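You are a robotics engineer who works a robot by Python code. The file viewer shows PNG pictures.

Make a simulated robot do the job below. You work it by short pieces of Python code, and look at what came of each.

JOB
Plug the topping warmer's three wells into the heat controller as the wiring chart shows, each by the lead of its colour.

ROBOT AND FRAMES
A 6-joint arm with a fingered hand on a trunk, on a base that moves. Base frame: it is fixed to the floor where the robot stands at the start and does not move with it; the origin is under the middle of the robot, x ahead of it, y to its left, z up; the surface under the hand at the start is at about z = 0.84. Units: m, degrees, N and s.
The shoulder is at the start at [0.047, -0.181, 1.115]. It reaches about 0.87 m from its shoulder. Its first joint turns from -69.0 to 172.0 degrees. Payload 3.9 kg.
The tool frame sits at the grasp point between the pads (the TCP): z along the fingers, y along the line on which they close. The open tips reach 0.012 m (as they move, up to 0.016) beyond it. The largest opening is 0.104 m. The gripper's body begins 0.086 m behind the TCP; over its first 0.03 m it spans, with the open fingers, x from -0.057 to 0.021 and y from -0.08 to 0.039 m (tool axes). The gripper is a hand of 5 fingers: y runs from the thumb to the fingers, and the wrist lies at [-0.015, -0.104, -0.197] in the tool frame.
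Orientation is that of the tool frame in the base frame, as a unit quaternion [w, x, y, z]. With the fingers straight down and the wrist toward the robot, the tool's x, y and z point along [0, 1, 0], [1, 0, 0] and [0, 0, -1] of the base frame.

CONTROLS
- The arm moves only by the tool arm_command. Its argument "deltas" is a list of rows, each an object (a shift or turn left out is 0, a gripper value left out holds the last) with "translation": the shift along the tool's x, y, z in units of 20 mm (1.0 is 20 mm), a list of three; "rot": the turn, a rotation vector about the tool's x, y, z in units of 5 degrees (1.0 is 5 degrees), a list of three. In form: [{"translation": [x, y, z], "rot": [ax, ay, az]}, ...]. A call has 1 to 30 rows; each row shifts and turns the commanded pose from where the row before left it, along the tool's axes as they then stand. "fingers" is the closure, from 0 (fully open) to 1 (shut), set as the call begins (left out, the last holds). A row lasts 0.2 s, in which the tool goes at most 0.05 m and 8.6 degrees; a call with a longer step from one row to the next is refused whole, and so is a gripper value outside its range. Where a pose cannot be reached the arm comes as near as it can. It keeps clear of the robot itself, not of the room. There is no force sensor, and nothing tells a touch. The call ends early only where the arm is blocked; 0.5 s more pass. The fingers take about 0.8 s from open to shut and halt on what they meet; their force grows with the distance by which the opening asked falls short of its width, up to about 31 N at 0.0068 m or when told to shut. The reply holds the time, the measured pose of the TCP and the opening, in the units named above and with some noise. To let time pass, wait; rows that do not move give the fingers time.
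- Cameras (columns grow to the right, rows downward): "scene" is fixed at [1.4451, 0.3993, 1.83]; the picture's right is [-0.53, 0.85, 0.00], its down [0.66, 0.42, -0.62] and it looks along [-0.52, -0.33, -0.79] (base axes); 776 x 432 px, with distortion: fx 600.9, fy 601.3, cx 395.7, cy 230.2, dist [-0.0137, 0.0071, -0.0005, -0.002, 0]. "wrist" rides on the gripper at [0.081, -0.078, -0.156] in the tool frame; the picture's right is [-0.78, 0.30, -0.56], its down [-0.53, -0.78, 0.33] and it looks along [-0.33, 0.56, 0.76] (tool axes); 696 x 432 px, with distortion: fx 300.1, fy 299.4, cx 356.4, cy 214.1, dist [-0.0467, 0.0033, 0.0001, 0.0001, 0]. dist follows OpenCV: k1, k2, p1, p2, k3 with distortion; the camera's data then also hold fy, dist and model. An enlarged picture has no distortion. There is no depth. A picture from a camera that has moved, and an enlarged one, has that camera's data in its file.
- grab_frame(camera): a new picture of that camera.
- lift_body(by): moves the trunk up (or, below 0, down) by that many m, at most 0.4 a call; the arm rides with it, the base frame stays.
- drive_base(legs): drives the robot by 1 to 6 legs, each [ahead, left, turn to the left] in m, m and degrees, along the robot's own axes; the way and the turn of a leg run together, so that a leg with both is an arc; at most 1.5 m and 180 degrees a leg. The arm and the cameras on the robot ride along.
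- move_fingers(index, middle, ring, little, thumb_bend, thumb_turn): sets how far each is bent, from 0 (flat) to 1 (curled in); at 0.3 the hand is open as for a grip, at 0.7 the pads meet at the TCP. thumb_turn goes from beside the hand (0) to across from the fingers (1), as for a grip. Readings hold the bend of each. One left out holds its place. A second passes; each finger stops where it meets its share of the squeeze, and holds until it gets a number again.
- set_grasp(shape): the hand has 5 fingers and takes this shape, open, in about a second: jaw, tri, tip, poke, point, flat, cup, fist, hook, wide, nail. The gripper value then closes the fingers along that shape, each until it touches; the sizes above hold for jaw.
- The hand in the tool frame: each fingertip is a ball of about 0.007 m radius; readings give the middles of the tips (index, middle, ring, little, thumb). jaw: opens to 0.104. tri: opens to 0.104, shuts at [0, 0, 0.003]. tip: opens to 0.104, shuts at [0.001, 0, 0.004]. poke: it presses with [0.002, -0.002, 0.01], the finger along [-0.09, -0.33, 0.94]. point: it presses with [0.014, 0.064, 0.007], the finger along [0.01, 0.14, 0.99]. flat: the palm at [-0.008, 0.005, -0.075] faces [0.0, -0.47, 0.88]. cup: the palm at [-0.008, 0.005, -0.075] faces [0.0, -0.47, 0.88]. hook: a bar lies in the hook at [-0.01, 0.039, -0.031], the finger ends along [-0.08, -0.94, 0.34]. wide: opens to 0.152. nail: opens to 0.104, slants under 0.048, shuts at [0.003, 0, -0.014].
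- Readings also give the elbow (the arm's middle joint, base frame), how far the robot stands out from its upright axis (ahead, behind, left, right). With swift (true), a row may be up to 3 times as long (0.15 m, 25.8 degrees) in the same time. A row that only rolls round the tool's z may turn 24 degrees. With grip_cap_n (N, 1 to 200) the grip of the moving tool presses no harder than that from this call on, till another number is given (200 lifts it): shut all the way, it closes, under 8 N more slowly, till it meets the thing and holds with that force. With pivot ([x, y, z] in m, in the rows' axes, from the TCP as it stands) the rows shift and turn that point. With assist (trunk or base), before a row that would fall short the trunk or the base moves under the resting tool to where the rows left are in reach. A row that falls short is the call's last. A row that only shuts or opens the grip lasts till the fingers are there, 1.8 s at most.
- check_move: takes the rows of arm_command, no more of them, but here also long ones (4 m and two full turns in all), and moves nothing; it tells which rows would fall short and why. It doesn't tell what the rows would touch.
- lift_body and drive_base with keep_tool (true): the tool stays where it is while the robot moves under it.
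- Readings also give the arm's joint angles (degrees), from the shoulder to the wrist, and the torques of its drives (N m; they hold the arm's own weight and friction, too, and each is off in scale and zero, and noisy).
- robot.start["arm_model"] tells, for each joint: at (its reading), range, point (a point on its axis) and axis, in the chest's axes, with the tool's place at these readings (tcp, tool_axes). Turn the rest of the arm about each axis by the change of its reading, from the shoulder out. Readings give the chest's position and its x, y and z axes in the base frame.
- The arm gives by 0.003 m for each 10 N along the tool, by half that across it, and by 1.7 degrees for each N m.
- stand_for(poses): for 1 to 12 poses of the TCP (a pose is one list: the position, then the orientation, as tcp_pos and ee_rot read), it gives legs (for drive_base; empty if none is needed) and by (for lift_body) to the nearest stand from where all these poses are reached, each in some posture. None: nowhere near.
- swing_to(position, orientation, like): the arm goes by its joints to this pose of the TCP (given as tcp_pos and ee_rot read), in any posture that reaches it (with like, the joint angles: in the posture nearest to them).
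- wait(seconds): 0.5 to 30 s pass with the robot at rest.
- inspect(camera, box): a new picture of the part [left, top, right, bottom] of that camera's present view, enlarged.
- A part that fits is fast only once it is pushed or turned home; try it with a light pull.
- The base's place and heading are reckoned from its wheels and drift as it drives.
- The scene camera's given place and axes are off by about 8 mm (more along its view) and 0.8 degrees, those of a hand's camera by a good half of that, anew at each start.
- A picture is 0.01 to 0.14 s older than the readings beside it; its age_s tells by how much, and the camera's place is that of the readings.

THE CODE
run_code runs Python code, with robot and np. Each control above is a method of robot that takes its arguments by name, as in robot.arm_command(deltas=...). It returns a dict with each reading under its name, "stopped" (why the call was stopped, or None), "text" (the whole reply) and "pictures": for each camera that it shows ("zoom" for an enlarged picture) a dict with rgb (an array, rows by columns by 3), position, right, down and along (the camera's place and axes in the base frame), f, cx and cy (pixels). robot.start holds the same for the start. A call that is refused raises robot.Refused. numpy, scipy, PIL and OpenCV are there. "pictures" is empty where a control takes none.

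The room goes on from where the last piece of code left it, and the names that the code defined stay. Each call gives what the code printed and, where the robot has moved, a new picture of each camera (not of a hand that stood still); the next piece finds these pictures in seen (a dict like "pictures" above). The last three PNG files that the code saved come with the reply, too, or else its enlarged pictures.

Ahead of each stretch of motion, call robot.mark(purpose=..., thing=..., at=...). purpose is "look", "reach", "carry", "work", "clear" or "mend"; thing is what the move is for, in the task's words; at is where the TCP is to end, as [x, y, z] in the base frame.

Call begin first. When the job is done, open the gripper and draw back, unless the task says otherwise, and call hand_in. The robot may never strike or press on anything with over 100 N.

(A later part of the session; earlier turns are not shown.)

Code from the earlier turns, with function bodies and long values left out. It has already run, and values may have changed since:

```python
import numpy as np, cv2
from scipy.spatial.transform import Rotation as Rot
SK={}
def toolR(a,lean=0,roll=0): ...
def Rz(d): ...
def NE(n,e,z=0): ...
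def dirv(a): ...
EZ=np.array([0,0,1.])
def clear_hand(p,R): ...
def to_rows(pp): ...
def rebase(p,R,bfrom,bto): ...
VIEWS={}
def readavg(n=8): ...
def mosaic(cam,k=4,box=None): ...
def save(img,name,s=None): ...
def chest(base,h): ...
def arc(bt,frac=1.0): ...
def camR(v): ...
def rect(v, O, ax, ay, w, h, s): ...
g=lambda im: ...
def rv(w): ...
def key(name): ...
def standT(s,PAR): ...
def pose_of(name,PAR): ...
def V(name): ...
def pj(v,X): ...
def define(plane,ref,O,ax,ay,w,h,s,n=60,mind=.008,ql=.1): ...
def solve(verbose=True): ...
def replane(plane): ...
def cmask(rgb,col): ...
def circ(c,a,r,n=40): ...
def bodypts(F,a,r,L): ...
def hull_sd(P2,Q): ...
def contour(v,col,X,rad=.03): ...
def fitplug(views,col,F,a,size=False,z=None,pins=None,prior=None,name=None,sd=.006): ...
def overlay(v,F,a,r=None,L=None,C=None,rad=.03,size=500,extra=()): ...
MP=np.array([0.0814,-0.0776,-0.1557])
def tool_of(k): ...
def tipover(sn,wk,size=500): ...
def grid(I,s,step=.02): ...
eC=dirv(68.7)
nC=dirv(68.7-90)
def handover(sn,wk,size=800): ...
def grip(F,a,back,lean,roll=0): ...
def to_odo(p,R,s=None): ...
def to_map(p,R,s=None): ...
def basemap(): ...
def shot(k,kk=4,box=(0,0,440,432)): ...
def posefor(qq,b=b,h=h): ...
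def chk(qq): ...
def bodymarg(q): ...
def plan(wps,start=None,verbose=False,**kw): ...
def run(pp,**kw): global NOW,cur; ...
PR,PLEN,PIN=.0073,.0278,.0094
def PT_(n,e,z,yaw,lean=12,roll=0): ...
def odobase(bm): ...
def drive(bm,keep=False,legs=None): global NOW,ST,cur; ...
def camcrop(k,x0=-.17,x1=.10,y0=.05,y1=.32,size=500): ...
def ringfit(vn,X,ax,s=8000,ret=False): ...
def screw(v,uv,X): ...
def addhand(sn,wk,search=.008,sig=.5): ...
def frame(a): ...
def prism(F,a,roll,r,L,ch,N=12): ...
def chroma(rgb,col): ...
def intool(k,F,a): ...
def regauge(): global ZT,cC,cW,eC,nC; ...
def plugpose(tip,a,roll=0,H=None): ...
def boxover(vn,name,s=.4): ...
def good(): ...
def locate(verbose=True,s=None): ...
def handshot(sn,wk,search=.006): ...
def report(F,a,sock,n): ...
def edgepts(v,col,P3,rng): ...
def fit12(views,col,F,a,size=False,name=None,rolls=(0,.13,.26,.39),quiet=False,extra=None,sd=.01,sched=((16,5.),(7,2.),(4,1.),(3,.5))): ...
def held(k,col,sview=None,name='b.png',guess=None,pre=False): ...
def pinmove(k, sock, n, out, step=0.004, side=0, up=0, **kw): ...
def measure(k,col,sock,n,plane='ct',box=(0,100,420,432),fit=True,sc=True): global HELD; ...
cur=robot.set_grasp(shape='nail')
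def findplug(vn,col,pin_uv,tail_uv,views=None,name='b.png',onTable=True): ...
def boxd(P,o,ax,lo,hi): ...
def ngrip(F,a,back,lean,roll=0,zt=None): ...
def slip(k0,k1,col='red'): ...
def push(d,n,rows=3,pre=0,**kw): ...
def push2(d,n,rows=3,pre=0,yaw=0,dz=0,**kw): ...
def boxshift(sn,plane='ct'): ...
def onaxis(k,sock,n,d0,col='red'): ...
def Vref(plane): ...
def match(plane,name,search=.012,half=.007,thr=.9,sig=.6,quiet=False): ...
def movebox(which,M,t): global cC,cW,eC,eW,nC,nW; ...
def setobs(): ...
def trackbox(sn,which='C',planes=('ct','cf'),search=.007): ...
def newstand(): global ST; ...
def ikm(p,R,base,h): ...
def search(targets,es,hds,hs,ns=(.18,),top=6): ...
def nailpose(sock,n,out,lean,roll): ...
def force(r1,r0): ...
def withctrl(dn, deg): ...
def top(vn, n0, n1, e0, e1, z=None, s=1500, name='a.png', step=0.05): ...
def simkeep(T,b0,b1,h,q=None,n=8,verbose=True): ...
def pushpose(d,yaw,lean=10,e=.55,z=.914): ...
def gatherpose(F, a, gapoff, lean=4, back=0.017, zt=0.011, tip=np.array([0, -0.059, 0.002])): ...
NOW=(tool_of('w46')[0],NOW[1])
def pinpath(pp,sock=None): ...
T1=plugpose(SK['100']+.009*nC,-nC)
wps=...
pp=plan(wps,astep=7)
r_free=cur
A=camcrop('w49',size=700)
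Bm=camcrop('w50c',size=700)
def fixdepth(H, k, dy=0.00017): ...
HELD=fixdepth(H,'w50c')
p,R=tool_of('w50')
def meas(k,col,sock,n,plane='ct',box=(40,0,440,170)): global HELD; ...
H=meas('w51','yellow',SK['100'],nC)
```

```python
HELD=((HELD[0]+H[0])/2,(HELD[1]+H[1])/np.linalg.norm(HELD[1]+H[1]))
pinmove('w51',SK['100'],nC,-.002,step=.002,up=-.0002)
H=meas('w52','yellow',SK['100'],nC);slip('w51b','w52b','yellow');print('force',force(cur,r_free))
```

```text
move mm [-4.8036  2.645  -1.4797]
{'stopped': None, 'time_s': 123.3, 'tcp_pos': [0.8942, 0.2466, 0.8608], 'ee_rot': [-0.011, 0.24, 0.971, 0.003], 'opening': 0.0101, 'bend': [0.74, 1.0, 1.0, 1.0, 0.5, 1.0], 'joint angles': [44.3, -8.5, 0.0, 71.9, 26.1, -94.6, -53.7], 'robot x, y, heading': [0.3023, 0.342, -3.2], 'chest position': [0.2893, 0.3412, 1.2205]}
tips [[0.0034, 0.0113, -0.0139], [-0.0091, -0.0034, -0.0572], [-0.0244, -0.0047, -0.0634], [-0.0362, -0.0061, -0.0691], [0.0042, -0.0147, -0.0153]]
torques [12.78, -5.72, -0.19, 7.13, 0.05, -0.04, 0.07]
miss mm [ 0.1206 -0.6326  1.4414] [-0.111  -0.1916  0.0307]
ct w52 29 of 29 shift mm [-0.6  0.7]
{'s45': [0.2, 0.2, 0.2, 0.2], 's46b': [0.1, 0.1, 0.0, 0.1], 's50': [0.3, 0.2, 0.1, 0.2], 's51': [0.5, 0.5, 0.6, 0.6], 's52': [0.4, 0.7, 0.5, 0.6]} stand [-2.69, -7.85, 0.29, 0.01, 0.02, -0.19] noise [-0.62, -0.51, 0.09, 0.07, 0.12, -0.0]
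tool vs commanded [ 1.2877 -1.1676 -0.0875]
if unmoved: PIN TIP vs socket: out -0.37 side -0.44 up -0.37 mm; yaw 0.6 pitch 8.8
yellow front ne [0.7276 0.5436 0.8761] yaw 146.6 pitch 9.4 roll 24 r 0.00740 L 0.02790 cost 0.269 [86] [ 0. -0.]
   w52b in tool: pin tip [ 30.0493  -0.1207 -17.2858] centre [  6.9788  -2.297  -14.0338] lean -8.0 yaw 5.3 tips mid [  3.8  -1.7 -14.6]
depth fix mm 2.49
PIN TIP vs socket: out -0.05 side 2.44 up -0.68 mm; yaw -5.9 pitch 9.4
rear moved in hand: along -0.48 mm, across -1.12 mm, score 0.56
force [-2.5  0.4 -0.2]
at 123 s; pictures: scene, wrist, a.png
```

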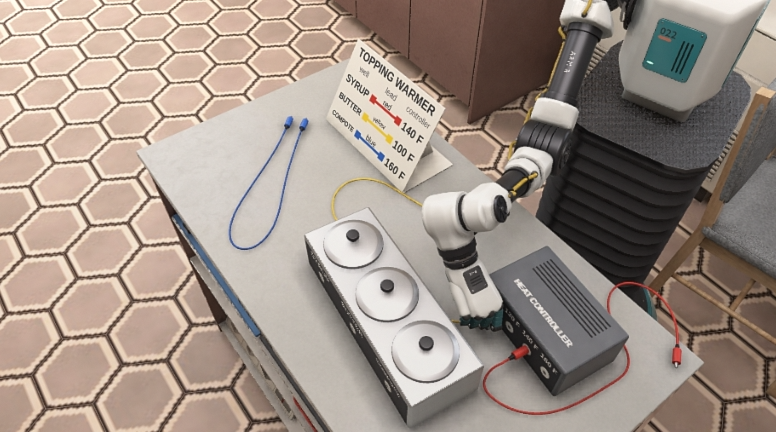

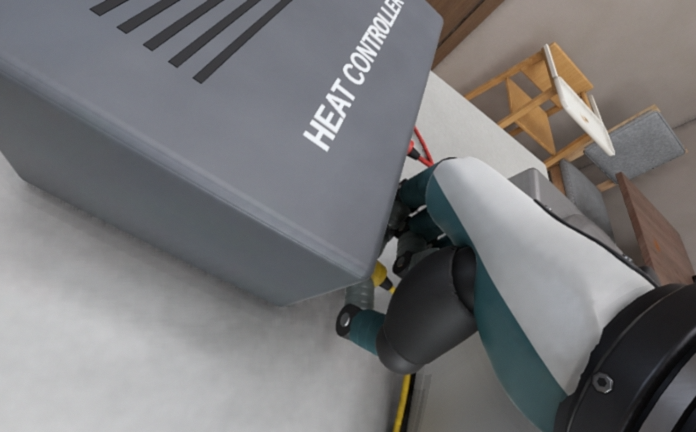

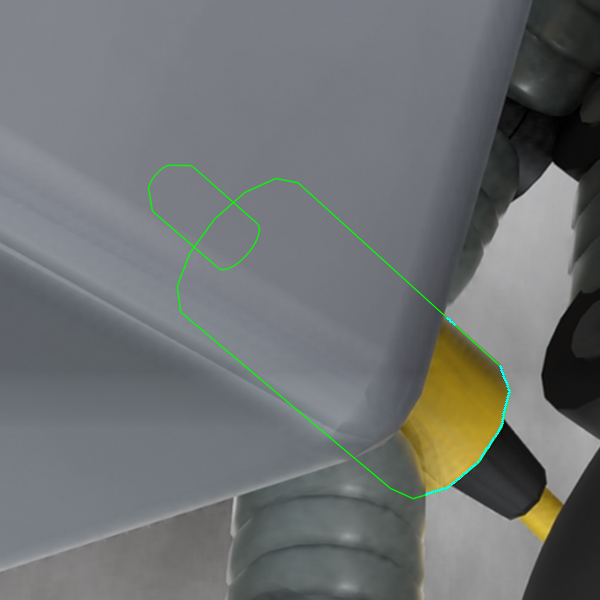

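```python
cr=lambda k:camcrop(k,x0=-.06,x1=.16,y0=.10,y1=.32,size=520)
def bright(I,gm=.7):return (255*(I/255.)**gm).astype(np.uint8)
save(bright(np.hstack([cr('w50c'),cr('w51b'),cr('w52b')])),'a.png')
VIEWS['s52b']=mosaic('scene',6,(440,290,569,362));save(bright(VIEWS['s52b']['rgb']),'b.png',1.6)
p,R=tool_of('w52');print(clear_hand(p,R))
for k in('w50','w51','w52'):
    p,R=tool_of(k);d=p+R@np.array([.0037,-.0018,-.0125])-SK['100'];print(k,'pinch out/side/up',d@nC*1000,d@eC*1000,d[2]*1000,VIEWS[k]['reading']['joint torques'])
```

```text
[(0.0099, 'ctrl', 3), (0.018, 'warmer', 10)]
w50 pinch out/side/up 32.9788206399571 -0.6347677127690556 -1.049752708807472 [12.79, -3.28, -0.24, 7.98, -0.09, 0.4, -0.02]
w51 pinch out/side/up 29.371952674359548 0.25684783056328253 -3.3327151766167074 [12.59, -4.24, -0.8, 7.72, -0.24, 0.3, 0.03]
w52 pinch out/side/up 25.533130812859444 -0.07799462922631936 -4.911571946653037 [12.78, -5.72, -0.19, 7.13, 0.05, -0.04, 0.07]
at 123 s; pictures: a.png, b.png
```

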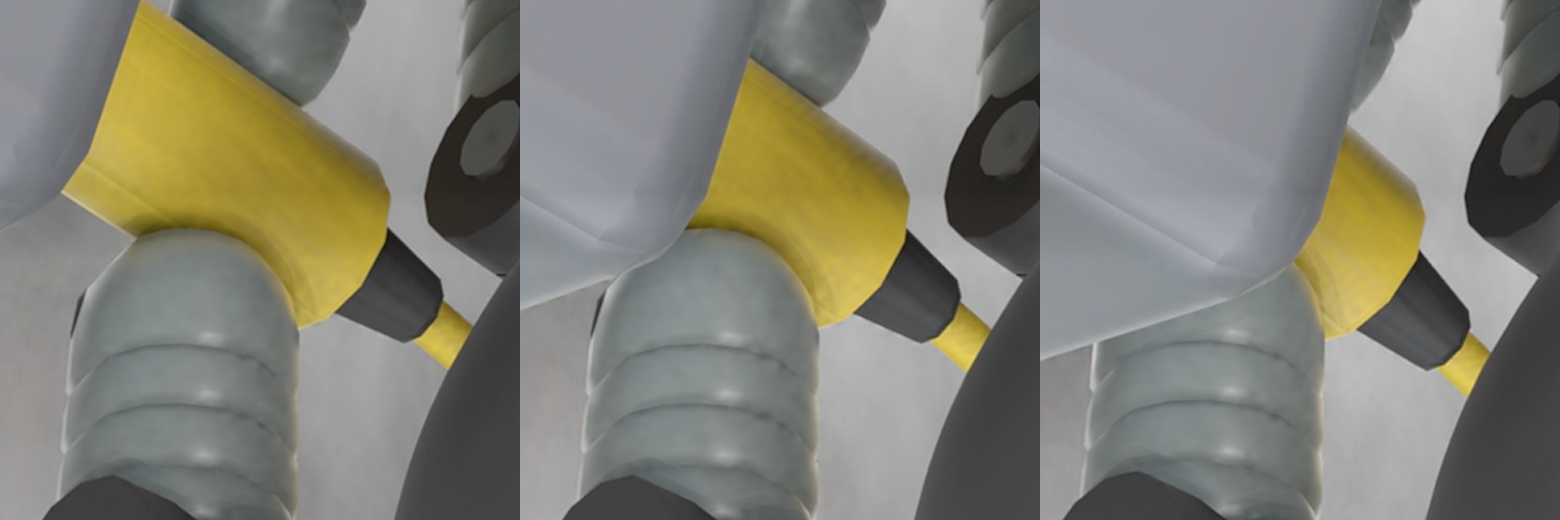

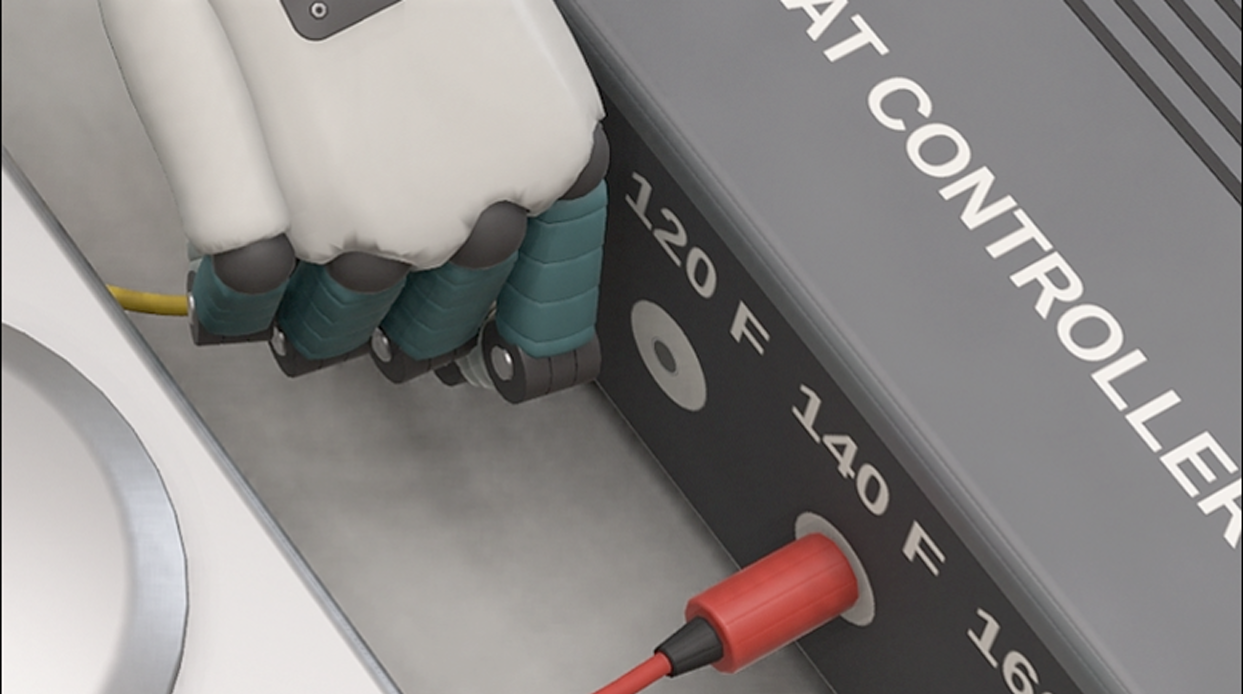

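```python
def about(P,c_tool=np.array([.0037,-.0018,-.0125]),d=np.zeros(3),yaw=0,lean=0):
    p,R=P;c=p+R@c_tool;R2=Rz(yaw)@R@Rot.from_rotvec([0,np.radians(lean),0]).as_matrix();return c+d-R2@c_tool,R2
robot.mark(purpose='mend',thing='yellow plug at 100 F (tip met the rim)',at=to_odo(NOW[0]+.009*nC,NOW[1])[0].tolist())
pp=[NOW,about(NOW,d=.004*nC),about(NOW,d=.008*nC+[0,0,.001],lean=-2),about(NOW,d=.0105*nC+[0,0,.002],lean=-4)]
print([clear_hand(*x)[0] for x in pp]);run(pp,fingers=1.0,grip_cap_n=8)
H=meas('w53','yellow',SK['100'],nC);print('force',force(cur,r_free));save(bright(np.hstack([cr('w50c'),cr('w52b'),cr('w53b')])),'b.png')
```

```text
[(0.0085, 'ctrl', 3), (0.0123, 'ctrl', 3), (0.0141, 'ctrl', 3), (0.0144, 'ctrl', 3)]
{'stopped': None, 'time_s': 124.4, 'tcp_pos': [0.9042, 0.2401, 0.8637], 'ee_rot': [0.023, 0.238, 0.971, -0.004], 'opening': 0.0098, 'bend': [0.75, 1.0, 1.0, 1.0, 0.5, 1.0], 'joint angles': [44.2, -8.7, 0.0, 72.5, 24.2, -92.4, -56.1], 'robot x, y, heading': [0.3023, 0.342, -3.2], 'chest position': [0.289, 0.3412, 1.2205]}
tips [[0.0026, 0.0098, -0.0138], [-0.0093, -0.0019, -0.0587], [-0.0255, -0.0035, -0.0652], [-0.037, -0.0059, -0.0703], [0.0029, -0.0141, -0.0152]]
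torques [12.57, -5.13, -0.17, 8.24, -0.18, 0.45, -0.07]
miss mm [-0.0955 -1.7294  2.041 ] [ 0.0439 -0.2544  0.2616]
ct w53 25 of 25 shift mm [-1.   1.6]
{'s46b': [0.1, 0.1, 0.0, 0.1], 's50': [0.3, 0.2, 0.1, 0.2], 's51': [0.5, 0.5, 0.6, 0.6], 's52': [0.4, 0.7, 0.5, 0.6], 's53': [0.3, 0.4, 0.1, 0.3]} stand [-2.93, -7.74, 0.37, 0.01, 0.03, -0.19] noise [-0.58, -0.88, -0.94, -0.04, -0.05, 0.02]
tool vs commanded [ 1.081  -1.8718  0.5394]
if unmoved: PIN TIP vs socket: out 10.01 side -1.20 up 0.40 mm; yaw 0.7 pitch 4.8
yellow front ne [0.7379 0.5412 0.8772] yaw 150.1 pitch 4.6 roll 22 r 0.00740 L 0.02790 cost 0.157 [179] [-0. -0.]
   w53b in tool: pin tip [ 29.9762  -1.2991 -16.7363] centre [  6.7846  -2.1169 -13.7299] lean -7.4 yaw 2.0 tips mid [  2.75  -2.15 -14.5 ]
depth fix mm 0.65
PIN TIP vs socket: out 9.91 side 0.05 up 0.41 mm; yaw -2.4 pitch 4.7
force [ 0.3  0.2 -0.2]
at 125 s; pictures: scene, wrist, a.png, b.png
```

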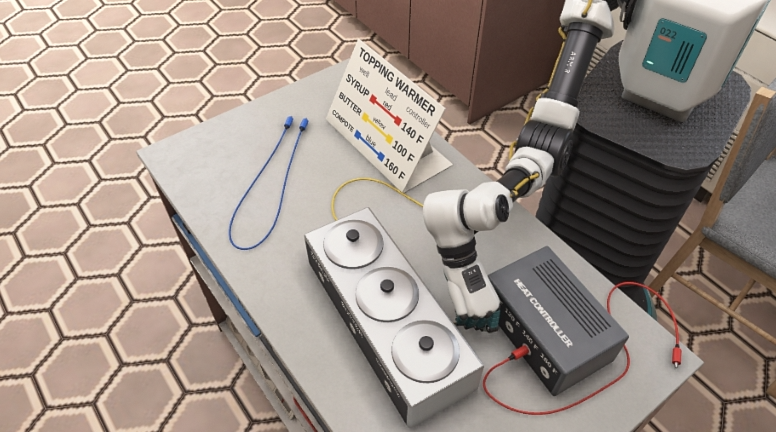

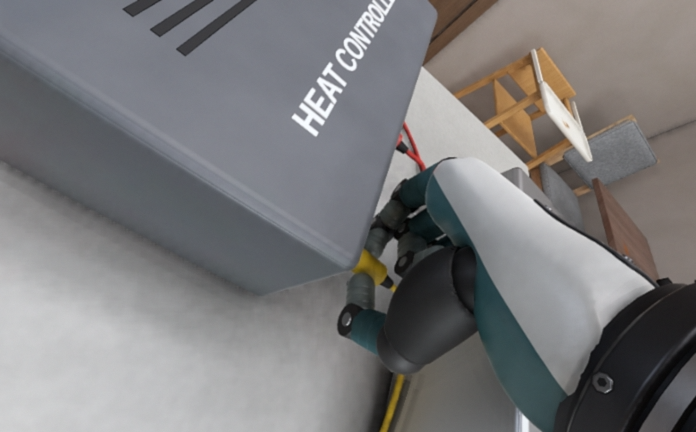

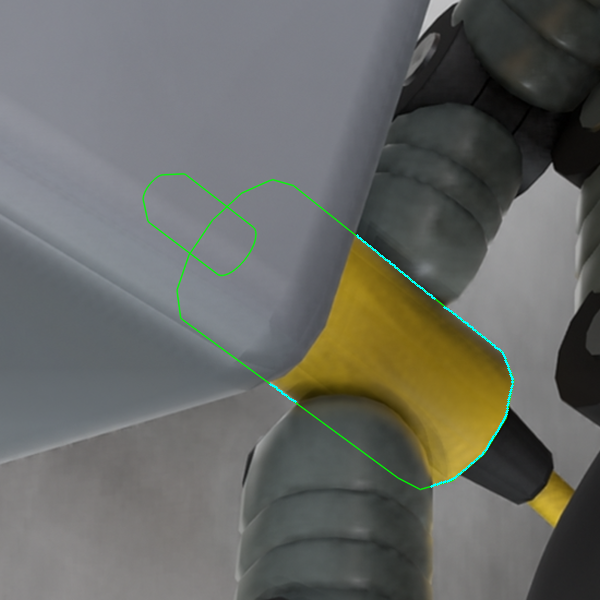

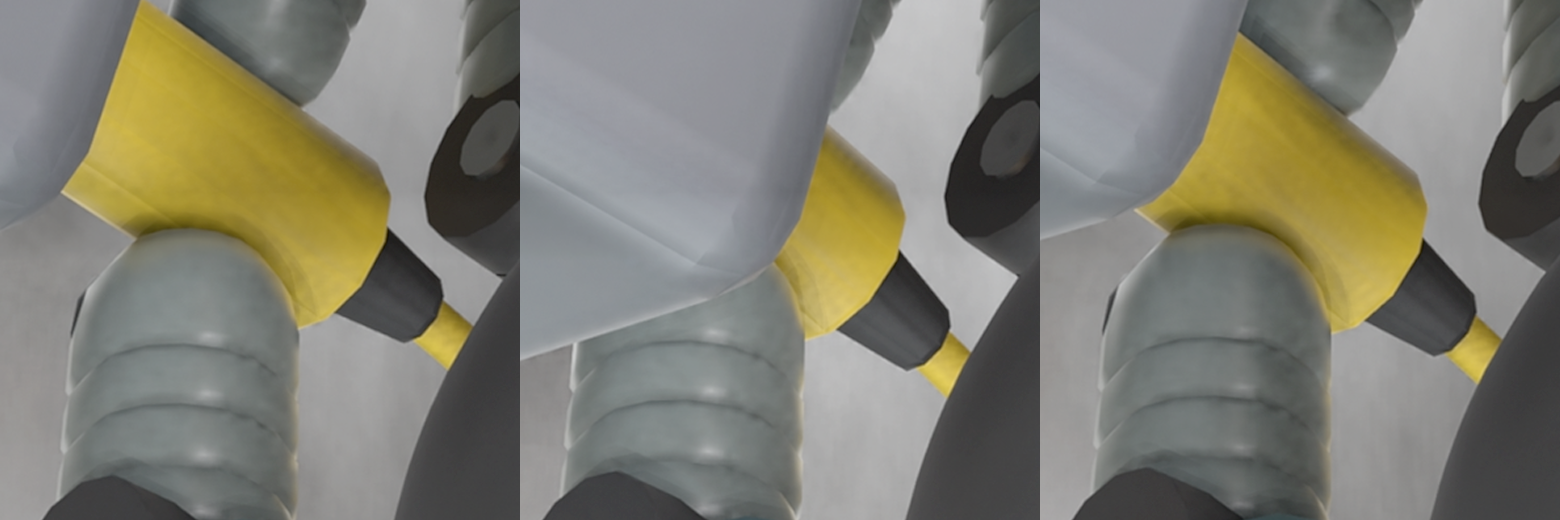

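```python
shot('w53c',6,(350,100,466,172));v=V('w53c')
A=overlay(v,SK['140'],-nC,rad=.04,size=600)
F,a=fit12([v],'red',SK['140'],-nC,name='b.png',extra=lambda F,a:np.r_[(a+nC)/.002,(F-SK['140'])@nC/.0002]);report(F,a,SK['140'],nC)
VIEWS['s53b']=mosaic('scene',6,(450,300,579,400));vs=V('s53b');I=vs['rgb'].copy()
for k in('100','120','140','160'):
    for r_ in(.003,.0095):cv2.polylines(I,[np.round(pj(vs,circ(SK[k],nC,r_))*16).astype(np.int32)],True,(0,255,0),1,cv2.LINE_AA,4)
save(np.hstack([A,cv2.resize(I,(int(I.shape[1]*600/I.shape[0]),600))]),'a.png');save(I[:330,100:560],'c.png',3)
```

```text
red front ne [0.7303 0.6425 0.8783] yaw 152.5 pitch -0.0 roll 11 r 0.00740 L 0.02790 cost 0.638 [50] [-0. -0.]
PIN TIP vs socket: out -9.45 side -0.68 up 1.32 mm; yaw 0.1 pitch -0.0
at 125 s; pictures: b.png, a.png, c.png
```

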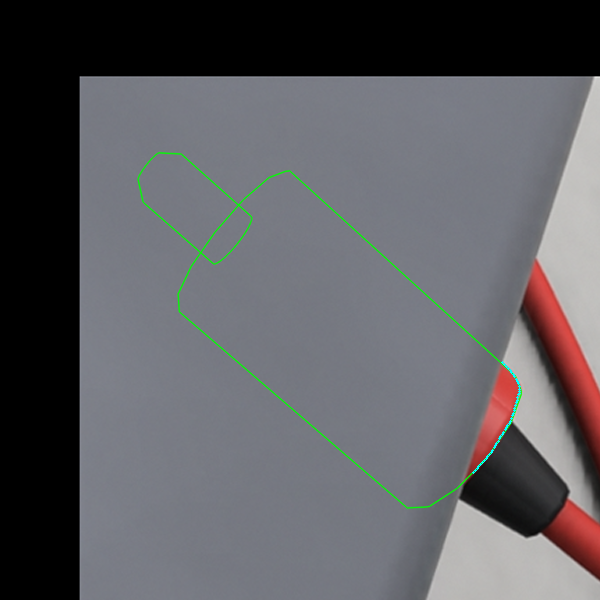

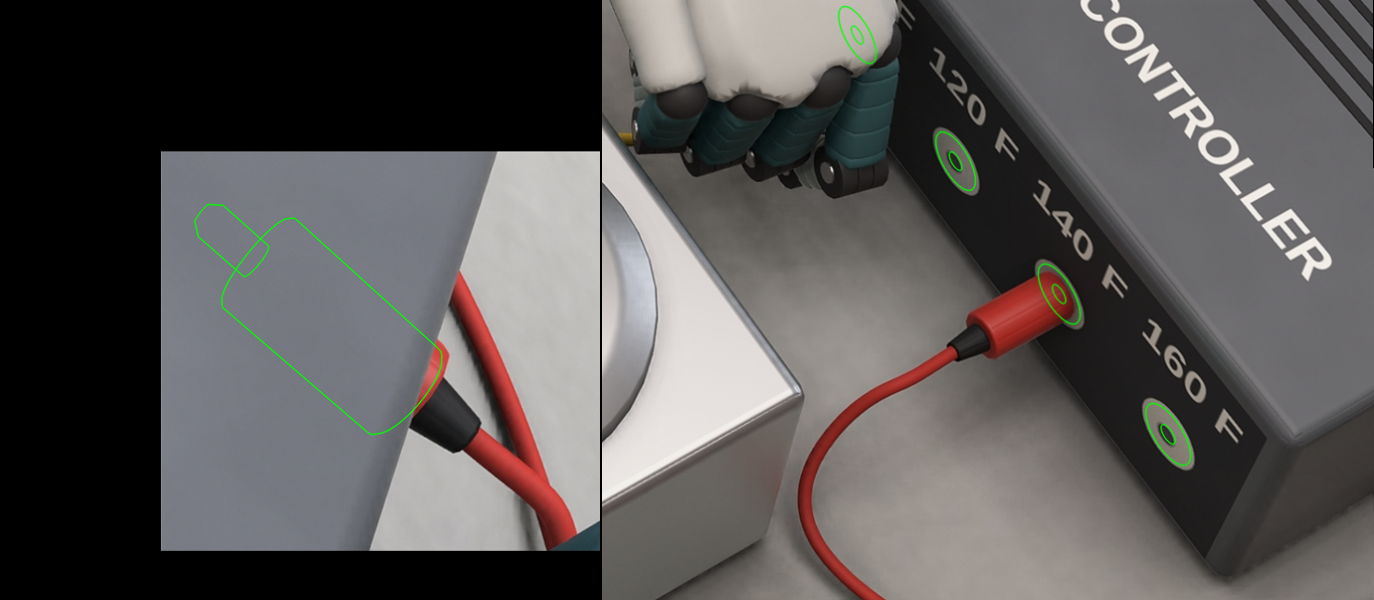

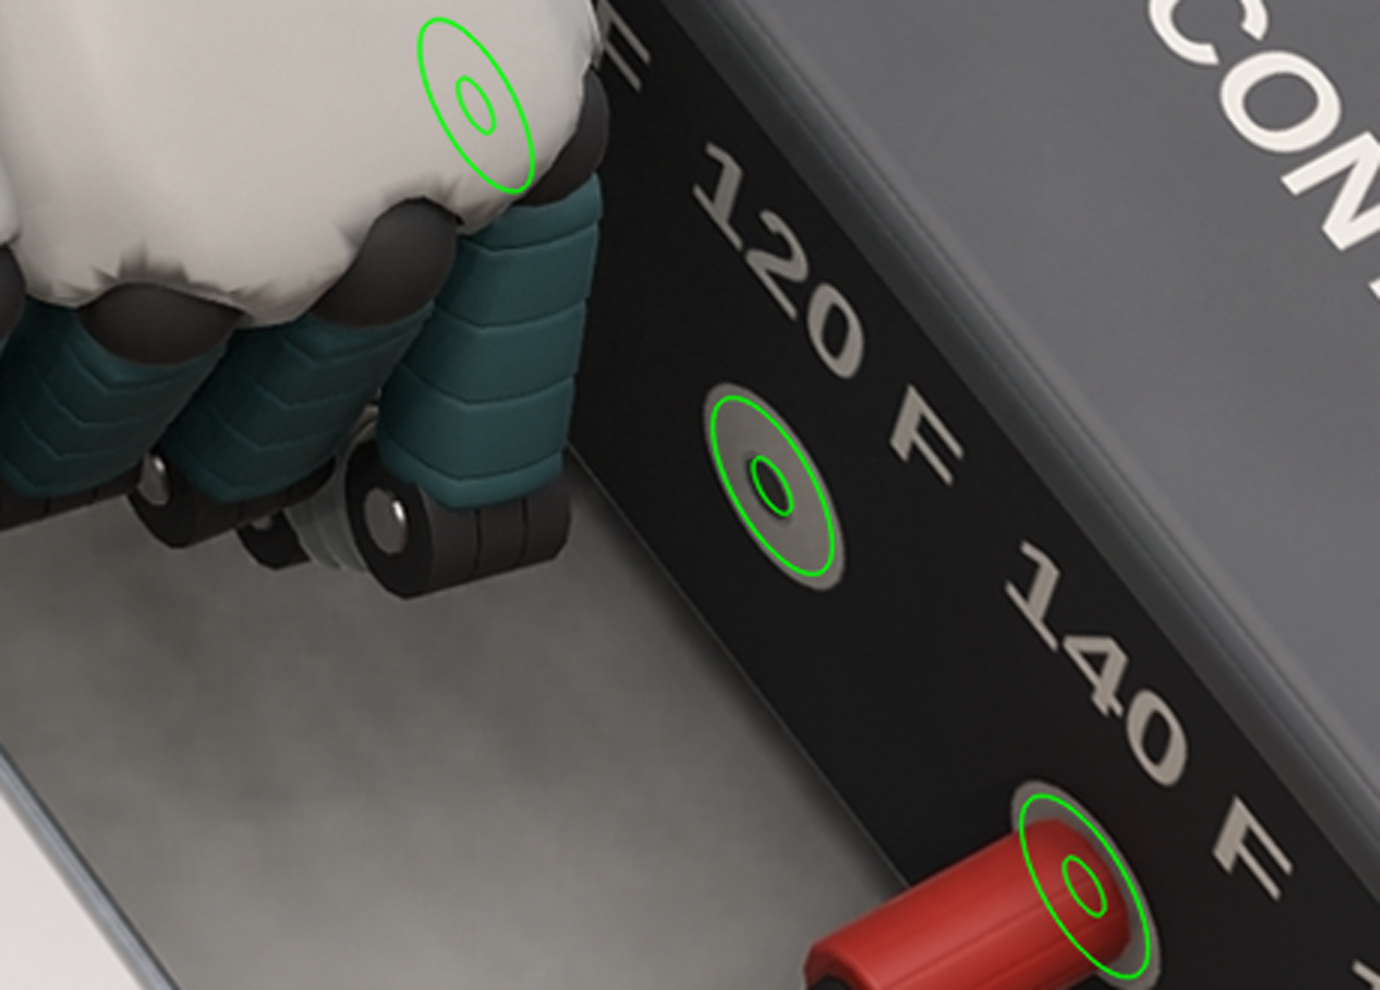

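```python
F,a=fit12([vs],'red',SK['140'],-nC,name='a.png',extra=lambda F,a:np.r_[(F+.004*a-SK['140']+.004*nC)/.0004]);report(F,a,SK['140'],nC)
F2,a2=fit12([vs,v],'red',F,a,name='b.png');report(F2,a2,SK['140'],nC)
v45=V('w45');print(v45['position'])
```

```text
red front ne [0.7306 0.643  0.877 ] yaw 152.4 pitch -1.0 roll 11 r 0.00740 L 0.02790 cost 0.218 [134] [-0.  0.]
PIN TIP vs socket: out -9.27 side -0.11 up -0.15 mm; yaw -0.0 pitch -1.0
red front ne [0.7308 0.6428 0.8767] yaw 153.1 pitch -2.5 roll 13 r 0.00740 L 0.02790 cost 0.211 [131, 54] [ 0.6 -0.   0.1  0.2]
PIN TIP vs socket: out -9.00 side -0.39 up -0.60 mm; yaw 0.6 pitch -2.5
[0.7303 0.1462 1.145 ]
at 125 s; pictures: a.png, b.png
```

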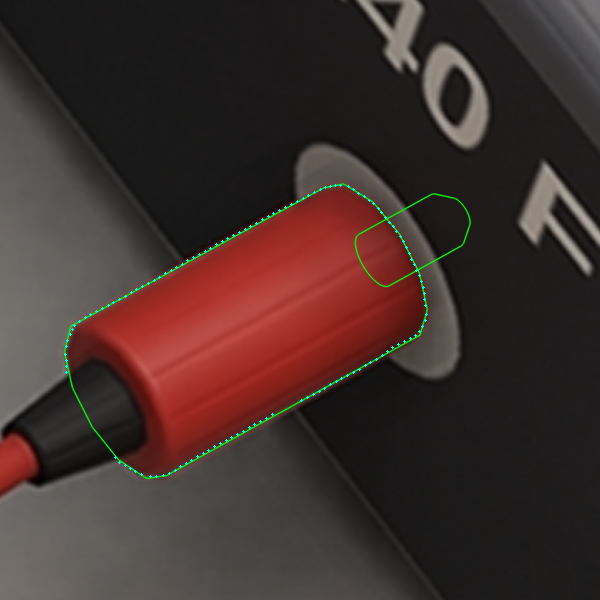

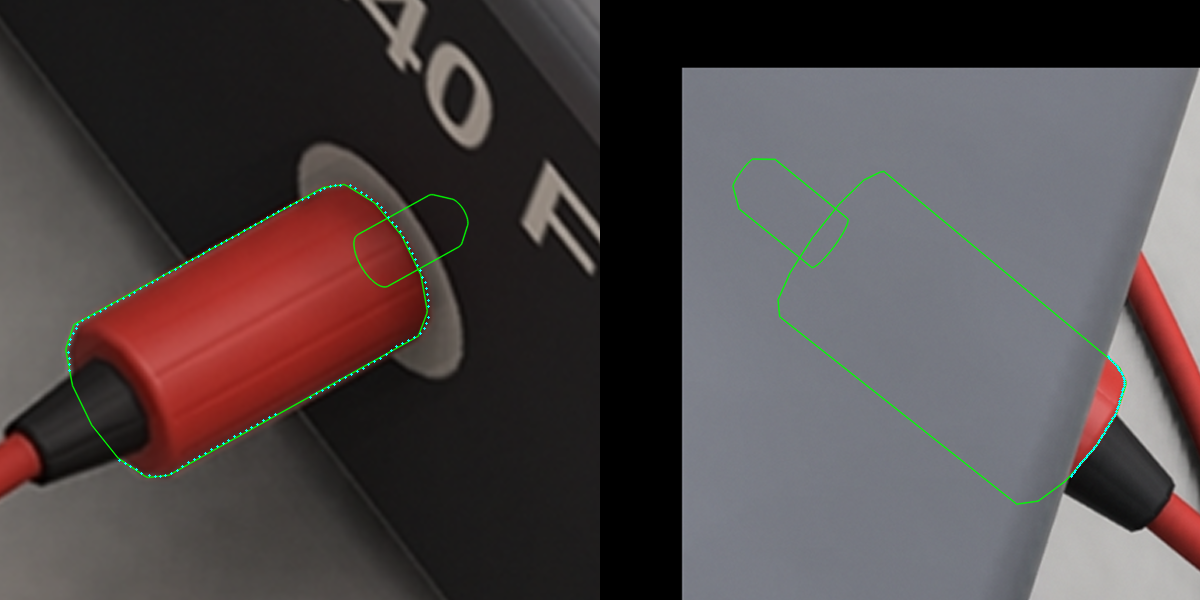

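```python
HELD=H
def aim(k,sock,n,out,side=0,up=0,yaw=0,lean=0,step=.003,**kw):
    global NOW
    P=tool_of(k);tipT=HELD[0]+PIN*HELD[1];tip=P[0]+P[1]@tipT;d=sock+out*n+side*np.cross(EZ,n)+up*EZ-tip;ax=n*(d@n);lat=d-ax;m=max(int(np.ceil(abs(d@n)/step)),1)
    pp=[P]+[about(P,tipT,lat*min(1,2*(i+1)/m)+ax*(i+1)/m,yaw*min(1,2*(i+1)/m),lean*min(1,2*(i+1)/m)) for i in range(m)];print('move out/side/up mm',d@n*1000,d@np.cross(EZ,n)*1000,d[2]*1000,clear_hand(*pp[-1]));run(pp,**kw)
robot.mark(purpose='work',thing='yellow plug into 100 F',at=to_odo(*nailpose(SK['100'],nC,.02,2,0))[0].tolist())
aim('w53',SK['100'],nC,.002,side=.0006,up=.0008,yaw=1.5)
H=meas('w54','yellow',SK['100'],nC);print('force',force(cur,r_free))
```

```text
move out/side/up mm -7.907043766506375 0.5549143731445906 0.38812094850537715 [(0.0084, 'ctrl', 3), (0.0221, 'warmer', 8)]
{'stopped': None, 'time_s': 125.5, 'tcp_pos': [0.8976, 0.246, 0.8634], 'ee_rot': [0.023, 0.225, 0.974, -0.004], 'opening': 0.0098, 'bend': [0.75, 1.0, 1.0, 1.0, 0.5, 1.0], 'joint angles': [43.3, -9.4, 0.0, 74.2, 24.0, -93.9, -57.0], 'robot x, y, heading': [0.3023, 0.342, -3.2], 'chest position': [0.2889, 0.3414, 1.2205]}
tips [[0.0026, 0.0098, -0.0138], [-0.0093, -0.0019, -0.0587], [-0.0255, -0.0035, -0.0652], [-0.037, -0.0059, -0.0703], [0.0029, -0.0141, -0.0152]]
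torques [13.17, -4.64, -0.59, 7.27, -0.15, 0.33, 0.02]
miss mm [-1.5933  1.3016  0.893 ] [ 0.091  -0.0098  0.2212]
ct w54 32 of 32 shift mm [-0.  -0.8]
{'s50': [0.3, 0.2, 0.1, 0.2], 's51': [0.5, 0.5, 0.6, 0.6], 's52': [0.4, 0.7, 0.5, 0.6], 's53': [0.3, 0.4, 0.1, 0.3], 's54': [0.5, 0.8, 0.6, 0.7]} stand [-2.82, -7.79, 0.35, 0.01, 0.02, -0.22] noise [0.21, 0.24, 0.38, -0.01, 0.07, 0.1]
tool vs commanded [-0.6946  1.383   0.4822]
if unmoved: PIN TIP vs socket: out 0.76 side 1.39 up 1.31 mm; yaw -0.7 pitch 4.8
yellow front ne [0.729  0.5431 0.8785] yaw 152.7 pitch 5.6 roll 21 r 0.00740 L 0.02790 cost 0.258 [90] [-0. -0.]
   w54b in tool: pin tip [ 30.2252  -2.0188 -17.5004] centre [  7.0666  -2.4463 -14.175 ] lean -8.2 yaw 1.0 tips mid [  2.75  -2.15 -14.5 ]
depth fix mm 1.29
PIN TIP vs socket: out 0.68 side 0.83 up 1.76 mm; yaw 0.2 pitch 5.5
force [-0.4  0.3 -0.6]
at 126 s; pictures: scene, wrist, a.png
```

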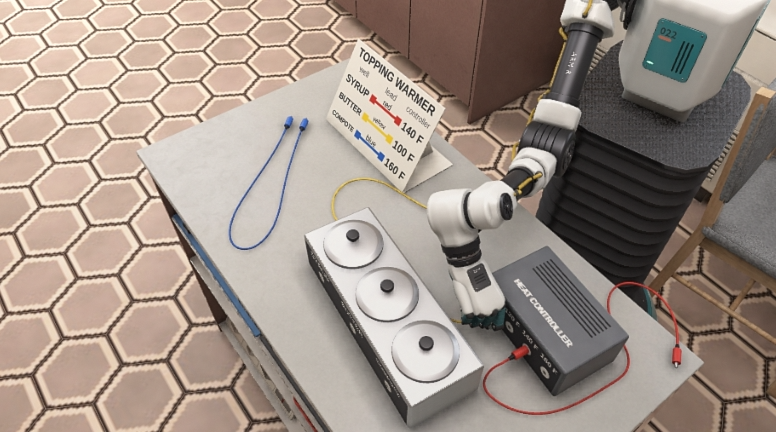

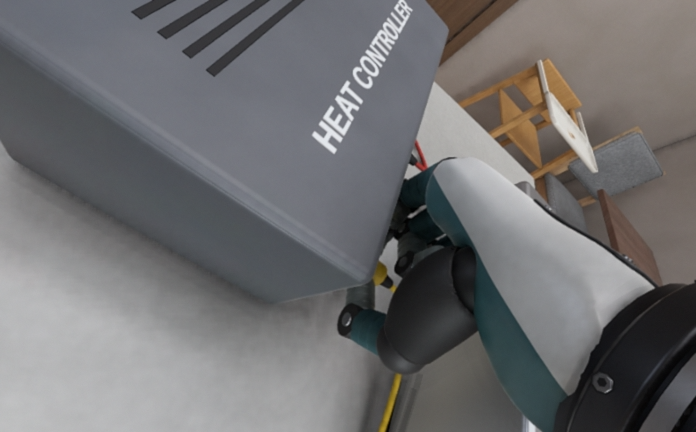

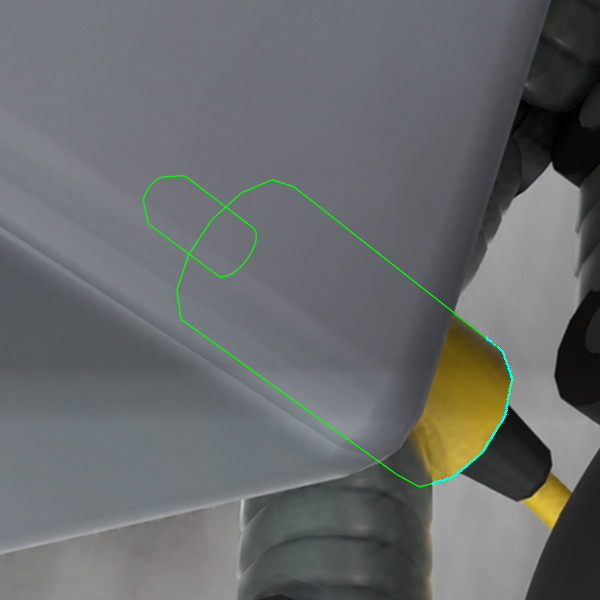

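```python
aim('w54',SK['100'],nC,-.0025,side=.0007,up=.0008,step=.0012)
H=meas('w55','yellow',SK['100'],nC);print('force',force(cur,r_free));save(bright(np.hstack([cr('w53b'),cr('w54b'),cr('w55b')])),'b.png')
```

```text
move out/side/up mm -3.2646424498310482 -0.688330557911647 -0.5087757106287949 [(0.0046, 'ctrl', 3), (0.0267, 'warmer', 8)]
{'stopped': None, 'time_s': 127.1, 'tcp_pos': [0.8946, 0.2457, 0.8625], 'ee_rot': [0.023, 0.225, 0.974, -0.004], 'opening': 0.0098, 'bend': [0.75, 1.0, 1.0, 1.0, 0.5, 1.0], 'joint angles': [42.7, -9.5, 0.0, 75.1, 23.9, -94.2, -57.0], 'robot x, y, heading': [0.3023, 0.3419, -3.2], 'chest position': [0.2891, 0.341, 1.2206]}
tips [[0.0026, 0.0098, -0.0138], [-0.0093, -0.0019, -0.0587], [-0.0255, -0.0035, -0.0652], [-0.037, -0.0059, -0.0703], [0.0016, -0.0139, -0.0155]]
torques [12.01, -5.22, -0.06, 7.35, 0.01, 0.1, 0.03]
miss mm [-0.5866 -1.315  -0.003 ] [-0.0216 -0.0151  0.0318]
ct w55 33 of 33 shift mm [1.1 0.7]
{'s51': [0.5, 0.5, 0.6, 0.6], 's52': [0.4, 0.7, 0.5, 0.6], 's53': [0.3, 0.4, 0.1, 0.3], 's54': [0.5, 0.8, 0.6, 0.7], 's55': [1.0, 1.1, 1.2, 1.1]} stand [-2.88, -7.75, 0.23, 0.02, 0.02, -0.22] noise [-0.91, 0.03, 0.62, 0.04, 0.01, 0.04]
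tool vs commanded [ 0.1469 -0.8141 -0.683 ]
if unmoved: PIN TIP vs socket: out -1.99 side 0.03 up 0.12 mm; yaw -0.7 pitch 4.8
yellow front ne [0.7279 0.5422 0.8761] yaw 155.4 pitch 8.0 roll 21 r 0.00740 L 0.02790 cost 0.270 [81] [-0.  0.]
   w55b in tool: pin tip [ 28.1726  -2.2369 -16.5645] centre [  5.1801  -1.5646 -12.2687] lean -10.6 yaw -1.6 tips mid [  2.1   -2.05 -14.65]
depth fix mm -0.93
PIN TIP vs socket: out -0.60 side -1.27 up 0.76 mm; yaw 3.0 pitch 8.0
force [-1.6  0.5 -1. ]
at 127 s; pictures: scene, wrist, a.png, b.png
```

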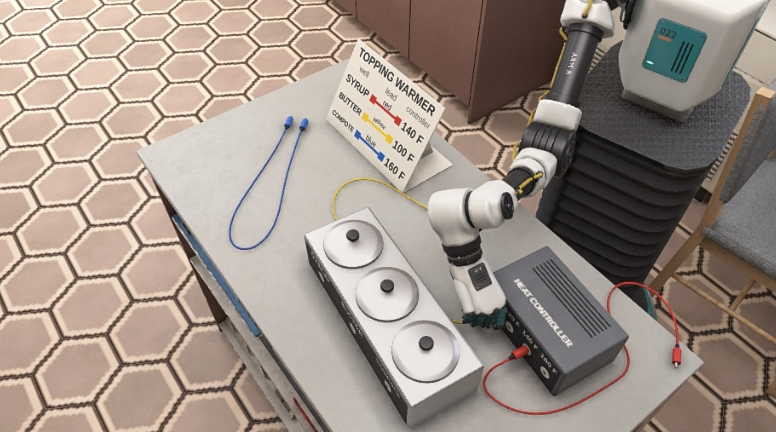

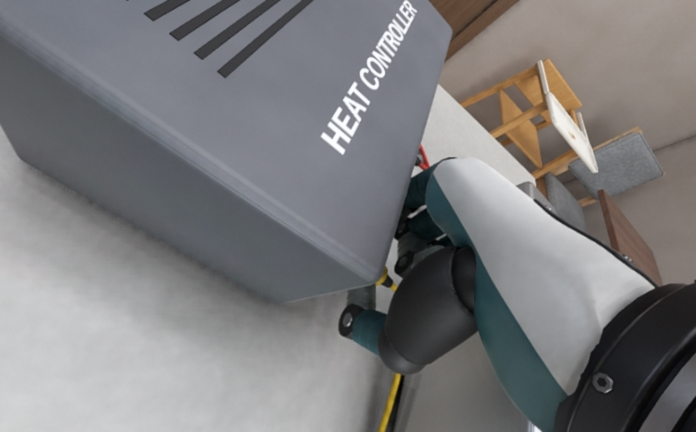

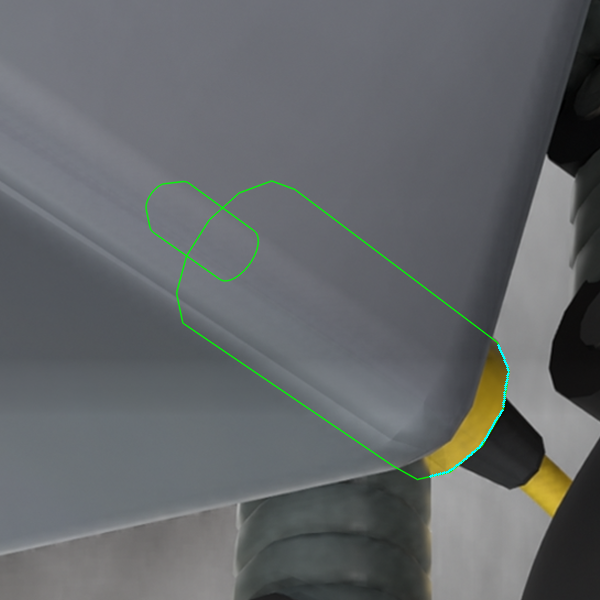

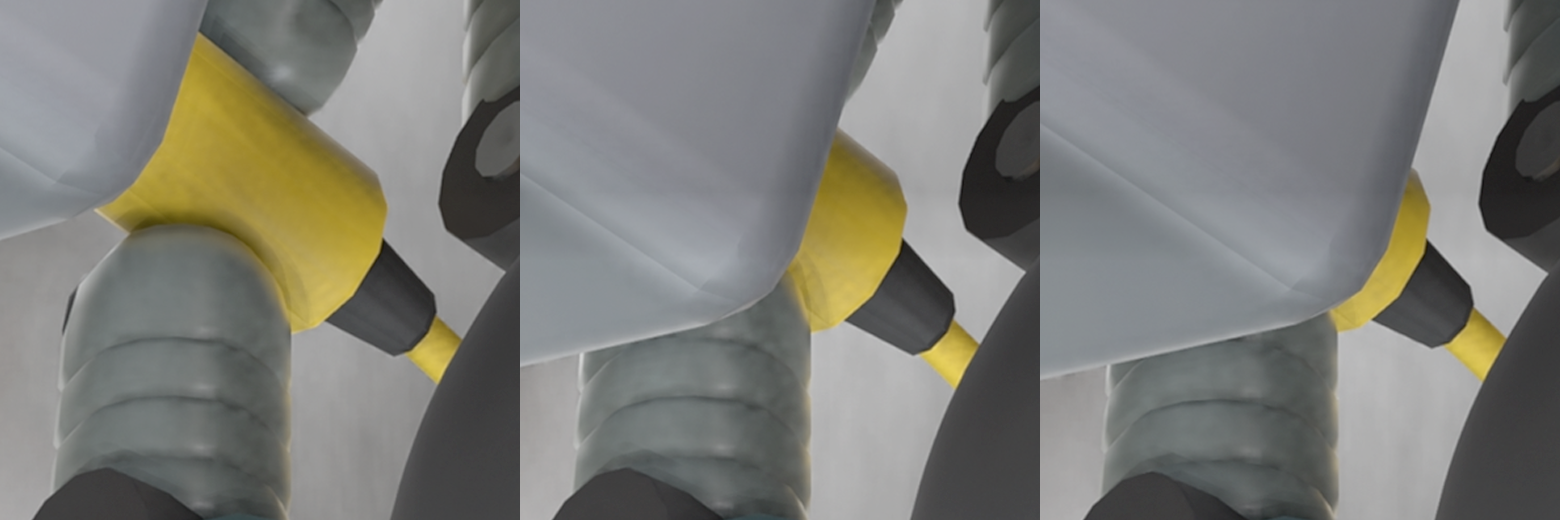

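```python
PC=np.array([.0027,-.002,-.0132]);P=tool_of('w55');d=P[0]+P[1]@PC-SK['100'];print('pinch out/side/up',d@nC*1000,d@eC*1000,d[2]*1000)
up=-d[2]*.9;sd=-(d@eC)*.8
pp=[P]+[about(P,PC,-nC*a_+up*f_*EZ+sd*f_*eC,0,l_) for a_,f_,l_ in((.0012,.35,1.5),(.0026,.75,3.2),(.0043,1,5),(.0062,1,6.8),(.008,1,8))]
print([clear_hand(*x)[0] for x in pp]);run(pp)
def meas2(k,col,sock,n,plane='ct',box=(40,0,440,170)):
    shot(k,4,box);shot(k+'b',6,(290,205,420,340))
    for pl in plane.split(): match(pl,k,search=.003,half=.006,thr=.9)
    handshot('s'+k[1:],k);locate(False);p,R=tool_of(k);d=p+R@PC-sock;print('pinch out/side/up',np.round([d@n*1000,d@np.cross(EZ,n)*1000,d[2]*1000],2),'tool vs commanded',(p-NOW[0])*1000,'force',force(cur,r_free))
meas2('w56','yellow',SK['100'],nC)
v=V('w56b');save(bright(np.hstack([overlay(v,SK['100']+(PIN-d_)*nC,-nC,rad=.035,size=520) for d_ in(.002,.005,.008)])),'a.png')
```

```text
pinch out/side/up 25.247290803961466 -0.21021987570184225 -1.8677727345727257
[(0.0046, 'ctrl', 3), (0.0055, 'ctrl', 2), (0.0056, 'ctrl', 2), (0.0054, 'ctrl', 2), (0.0051, 'ctrl', 2), (0.0043, 'ctrl', 2)]
{'stopped': None, 'time_s': 128.6, 'tcp_pos': [0.886, 0.2519, 0.8659], 'ee_rot': [-0.045, 0.227, 0.973, 0.013], 'opening': 0.0068, 'bend': [0.75, 1.0, 1.0, 1.0, 0.5, 1.0], 'joint angles': [45.6, -8.0, 0.0, 70.5, 29.1, -97.8, -52.4], 'robot x, y, heading': [0.3023, 0.342, -3.2], 'chest position': [0.2895, 0.3403, 1.2224]}
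tips [[0.0034, 0.0088, -0.0136], [-0.0093, -0.0019, -0.0587], [-0.0255, -0.0035, -0.0652], [-0.037, -0.0059, -0.0703], [0.001, -0.013, -0.0158]]
torques [12.42, -5.61, -0.14, 6.91, 0.22, -0.19, 0.1]
miss mm [-0.6952  1.1044  2.6136] [ 0.0924 -0.047  -0.2521]
ct w56 33 of 33 shift mm [-1.1 -0.3]
pinch out/side/up [17.76  0.3   0.14] tool vs commanded [0.6306 0.0533 0.3248] force [-3.5  0.6 -0.4]
at 129 s; pictures: scene, wrist, a.png
```

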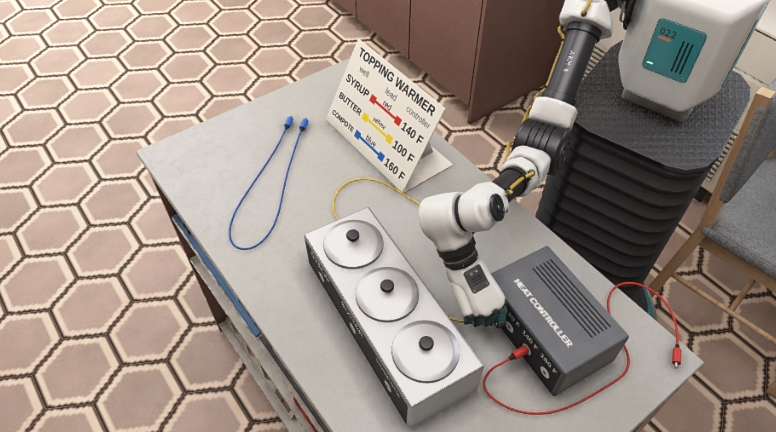

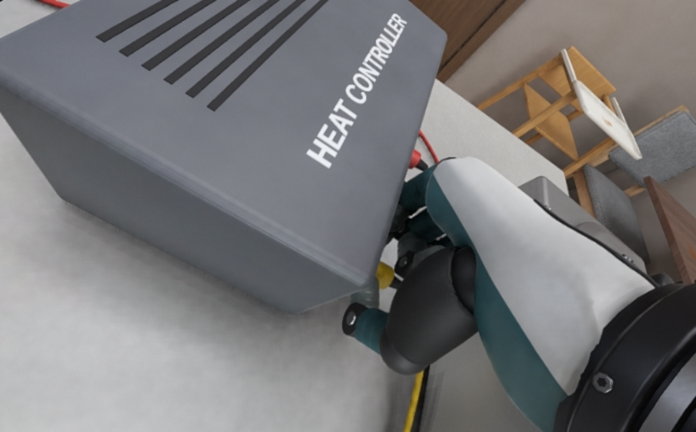

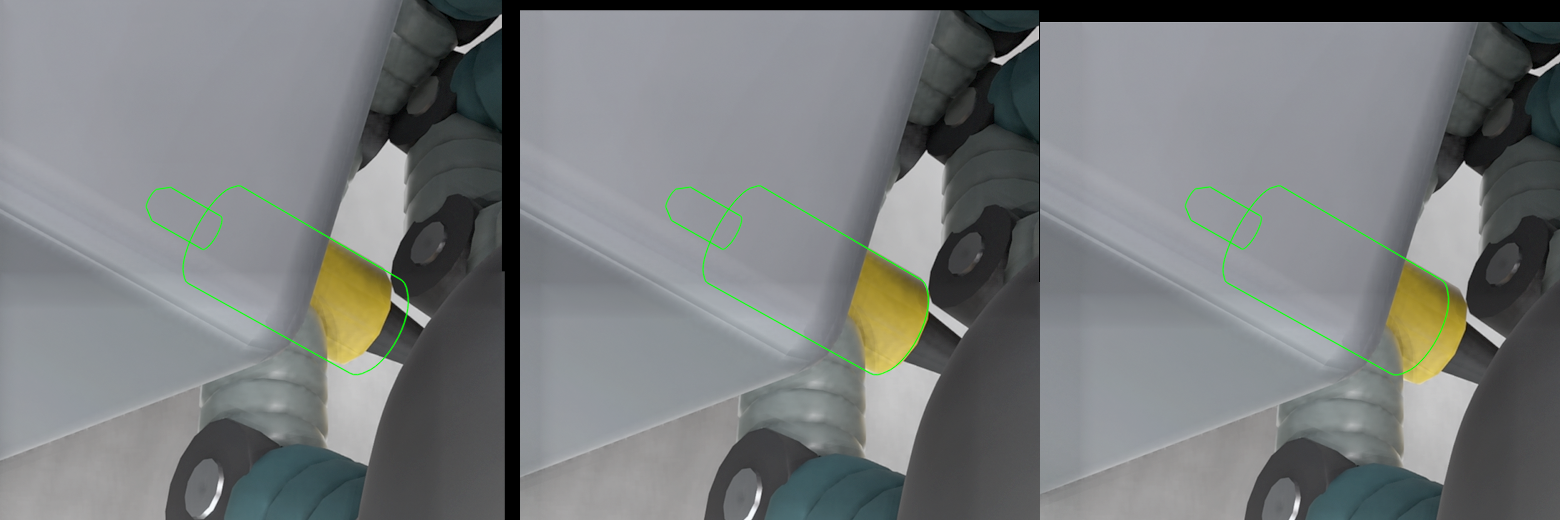

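```python
P=NOW;pp=[P,about(P,PC,-nC*.0014,0,1),about(P,PC,-nC*.0028,0,2)];print([clear_hand(*x) for x in pp]);run(pp)
meas2('w57','yellow',SK['100'],nC);save(bright(onaxis('w57b',SK['100'],nC,.006,'yellow')),'a.png')
```

```text
[[(0.0043, 'ctrl', 2), (0.0229, 'warmer', 10)], [(0.0038, 'ctrl', 2), (0.0228, 'warmer', 10)], [(0.0032, 'ctrl', 0), (0.0228, 'warmer', 10)]]
{'stopped': None, 'time_s': 129.4, 'tcp_pos': [0.8836, 0.2513, 0.8641], 'ee_rot': [-0.06, 0.228, 0.972, 0.014], 'opening': 0.0056, 'bend': [0.75, 1.0, 1.0, 1.0, 0.5, 1.0], 'joint angles': [46.2, -7.8, 0.0, 69.5, 29.9, -98.4, -51.4], 'robot x, y, heading': [0.3023, 0.342, -3.2], 'chest position': [0.2911, 0.341, 1.2223]}
tips [[0.0041, 0.0089, -0.0125], [-0.0093, -0.0019, -0.0587], [-0.0255, -0.0035, -0.0652], [-0.037, -0.0059, -0.0703], [-0.0001, -0.0129, -0.0149]]
torques [11.94, -5.71, -0.67, 6.3, 0.56, -0.85, 0.14]
miss mm [-0.14   -0.9256  0.8724] [-0.2957 -0.1931 -0.3742]
ct w57 34 of 34 shift mm [0.9 0.3]
pinch out/side/up [16.55 -0.12  0.01] tool vs commanded [ 1.8822 -1.135   0.1973] force [-6.9  0.2 -0.1]
w57b depth mm 5.40 side -0.65 82
at 129 s; pictures: scene, wrist, a.png
```

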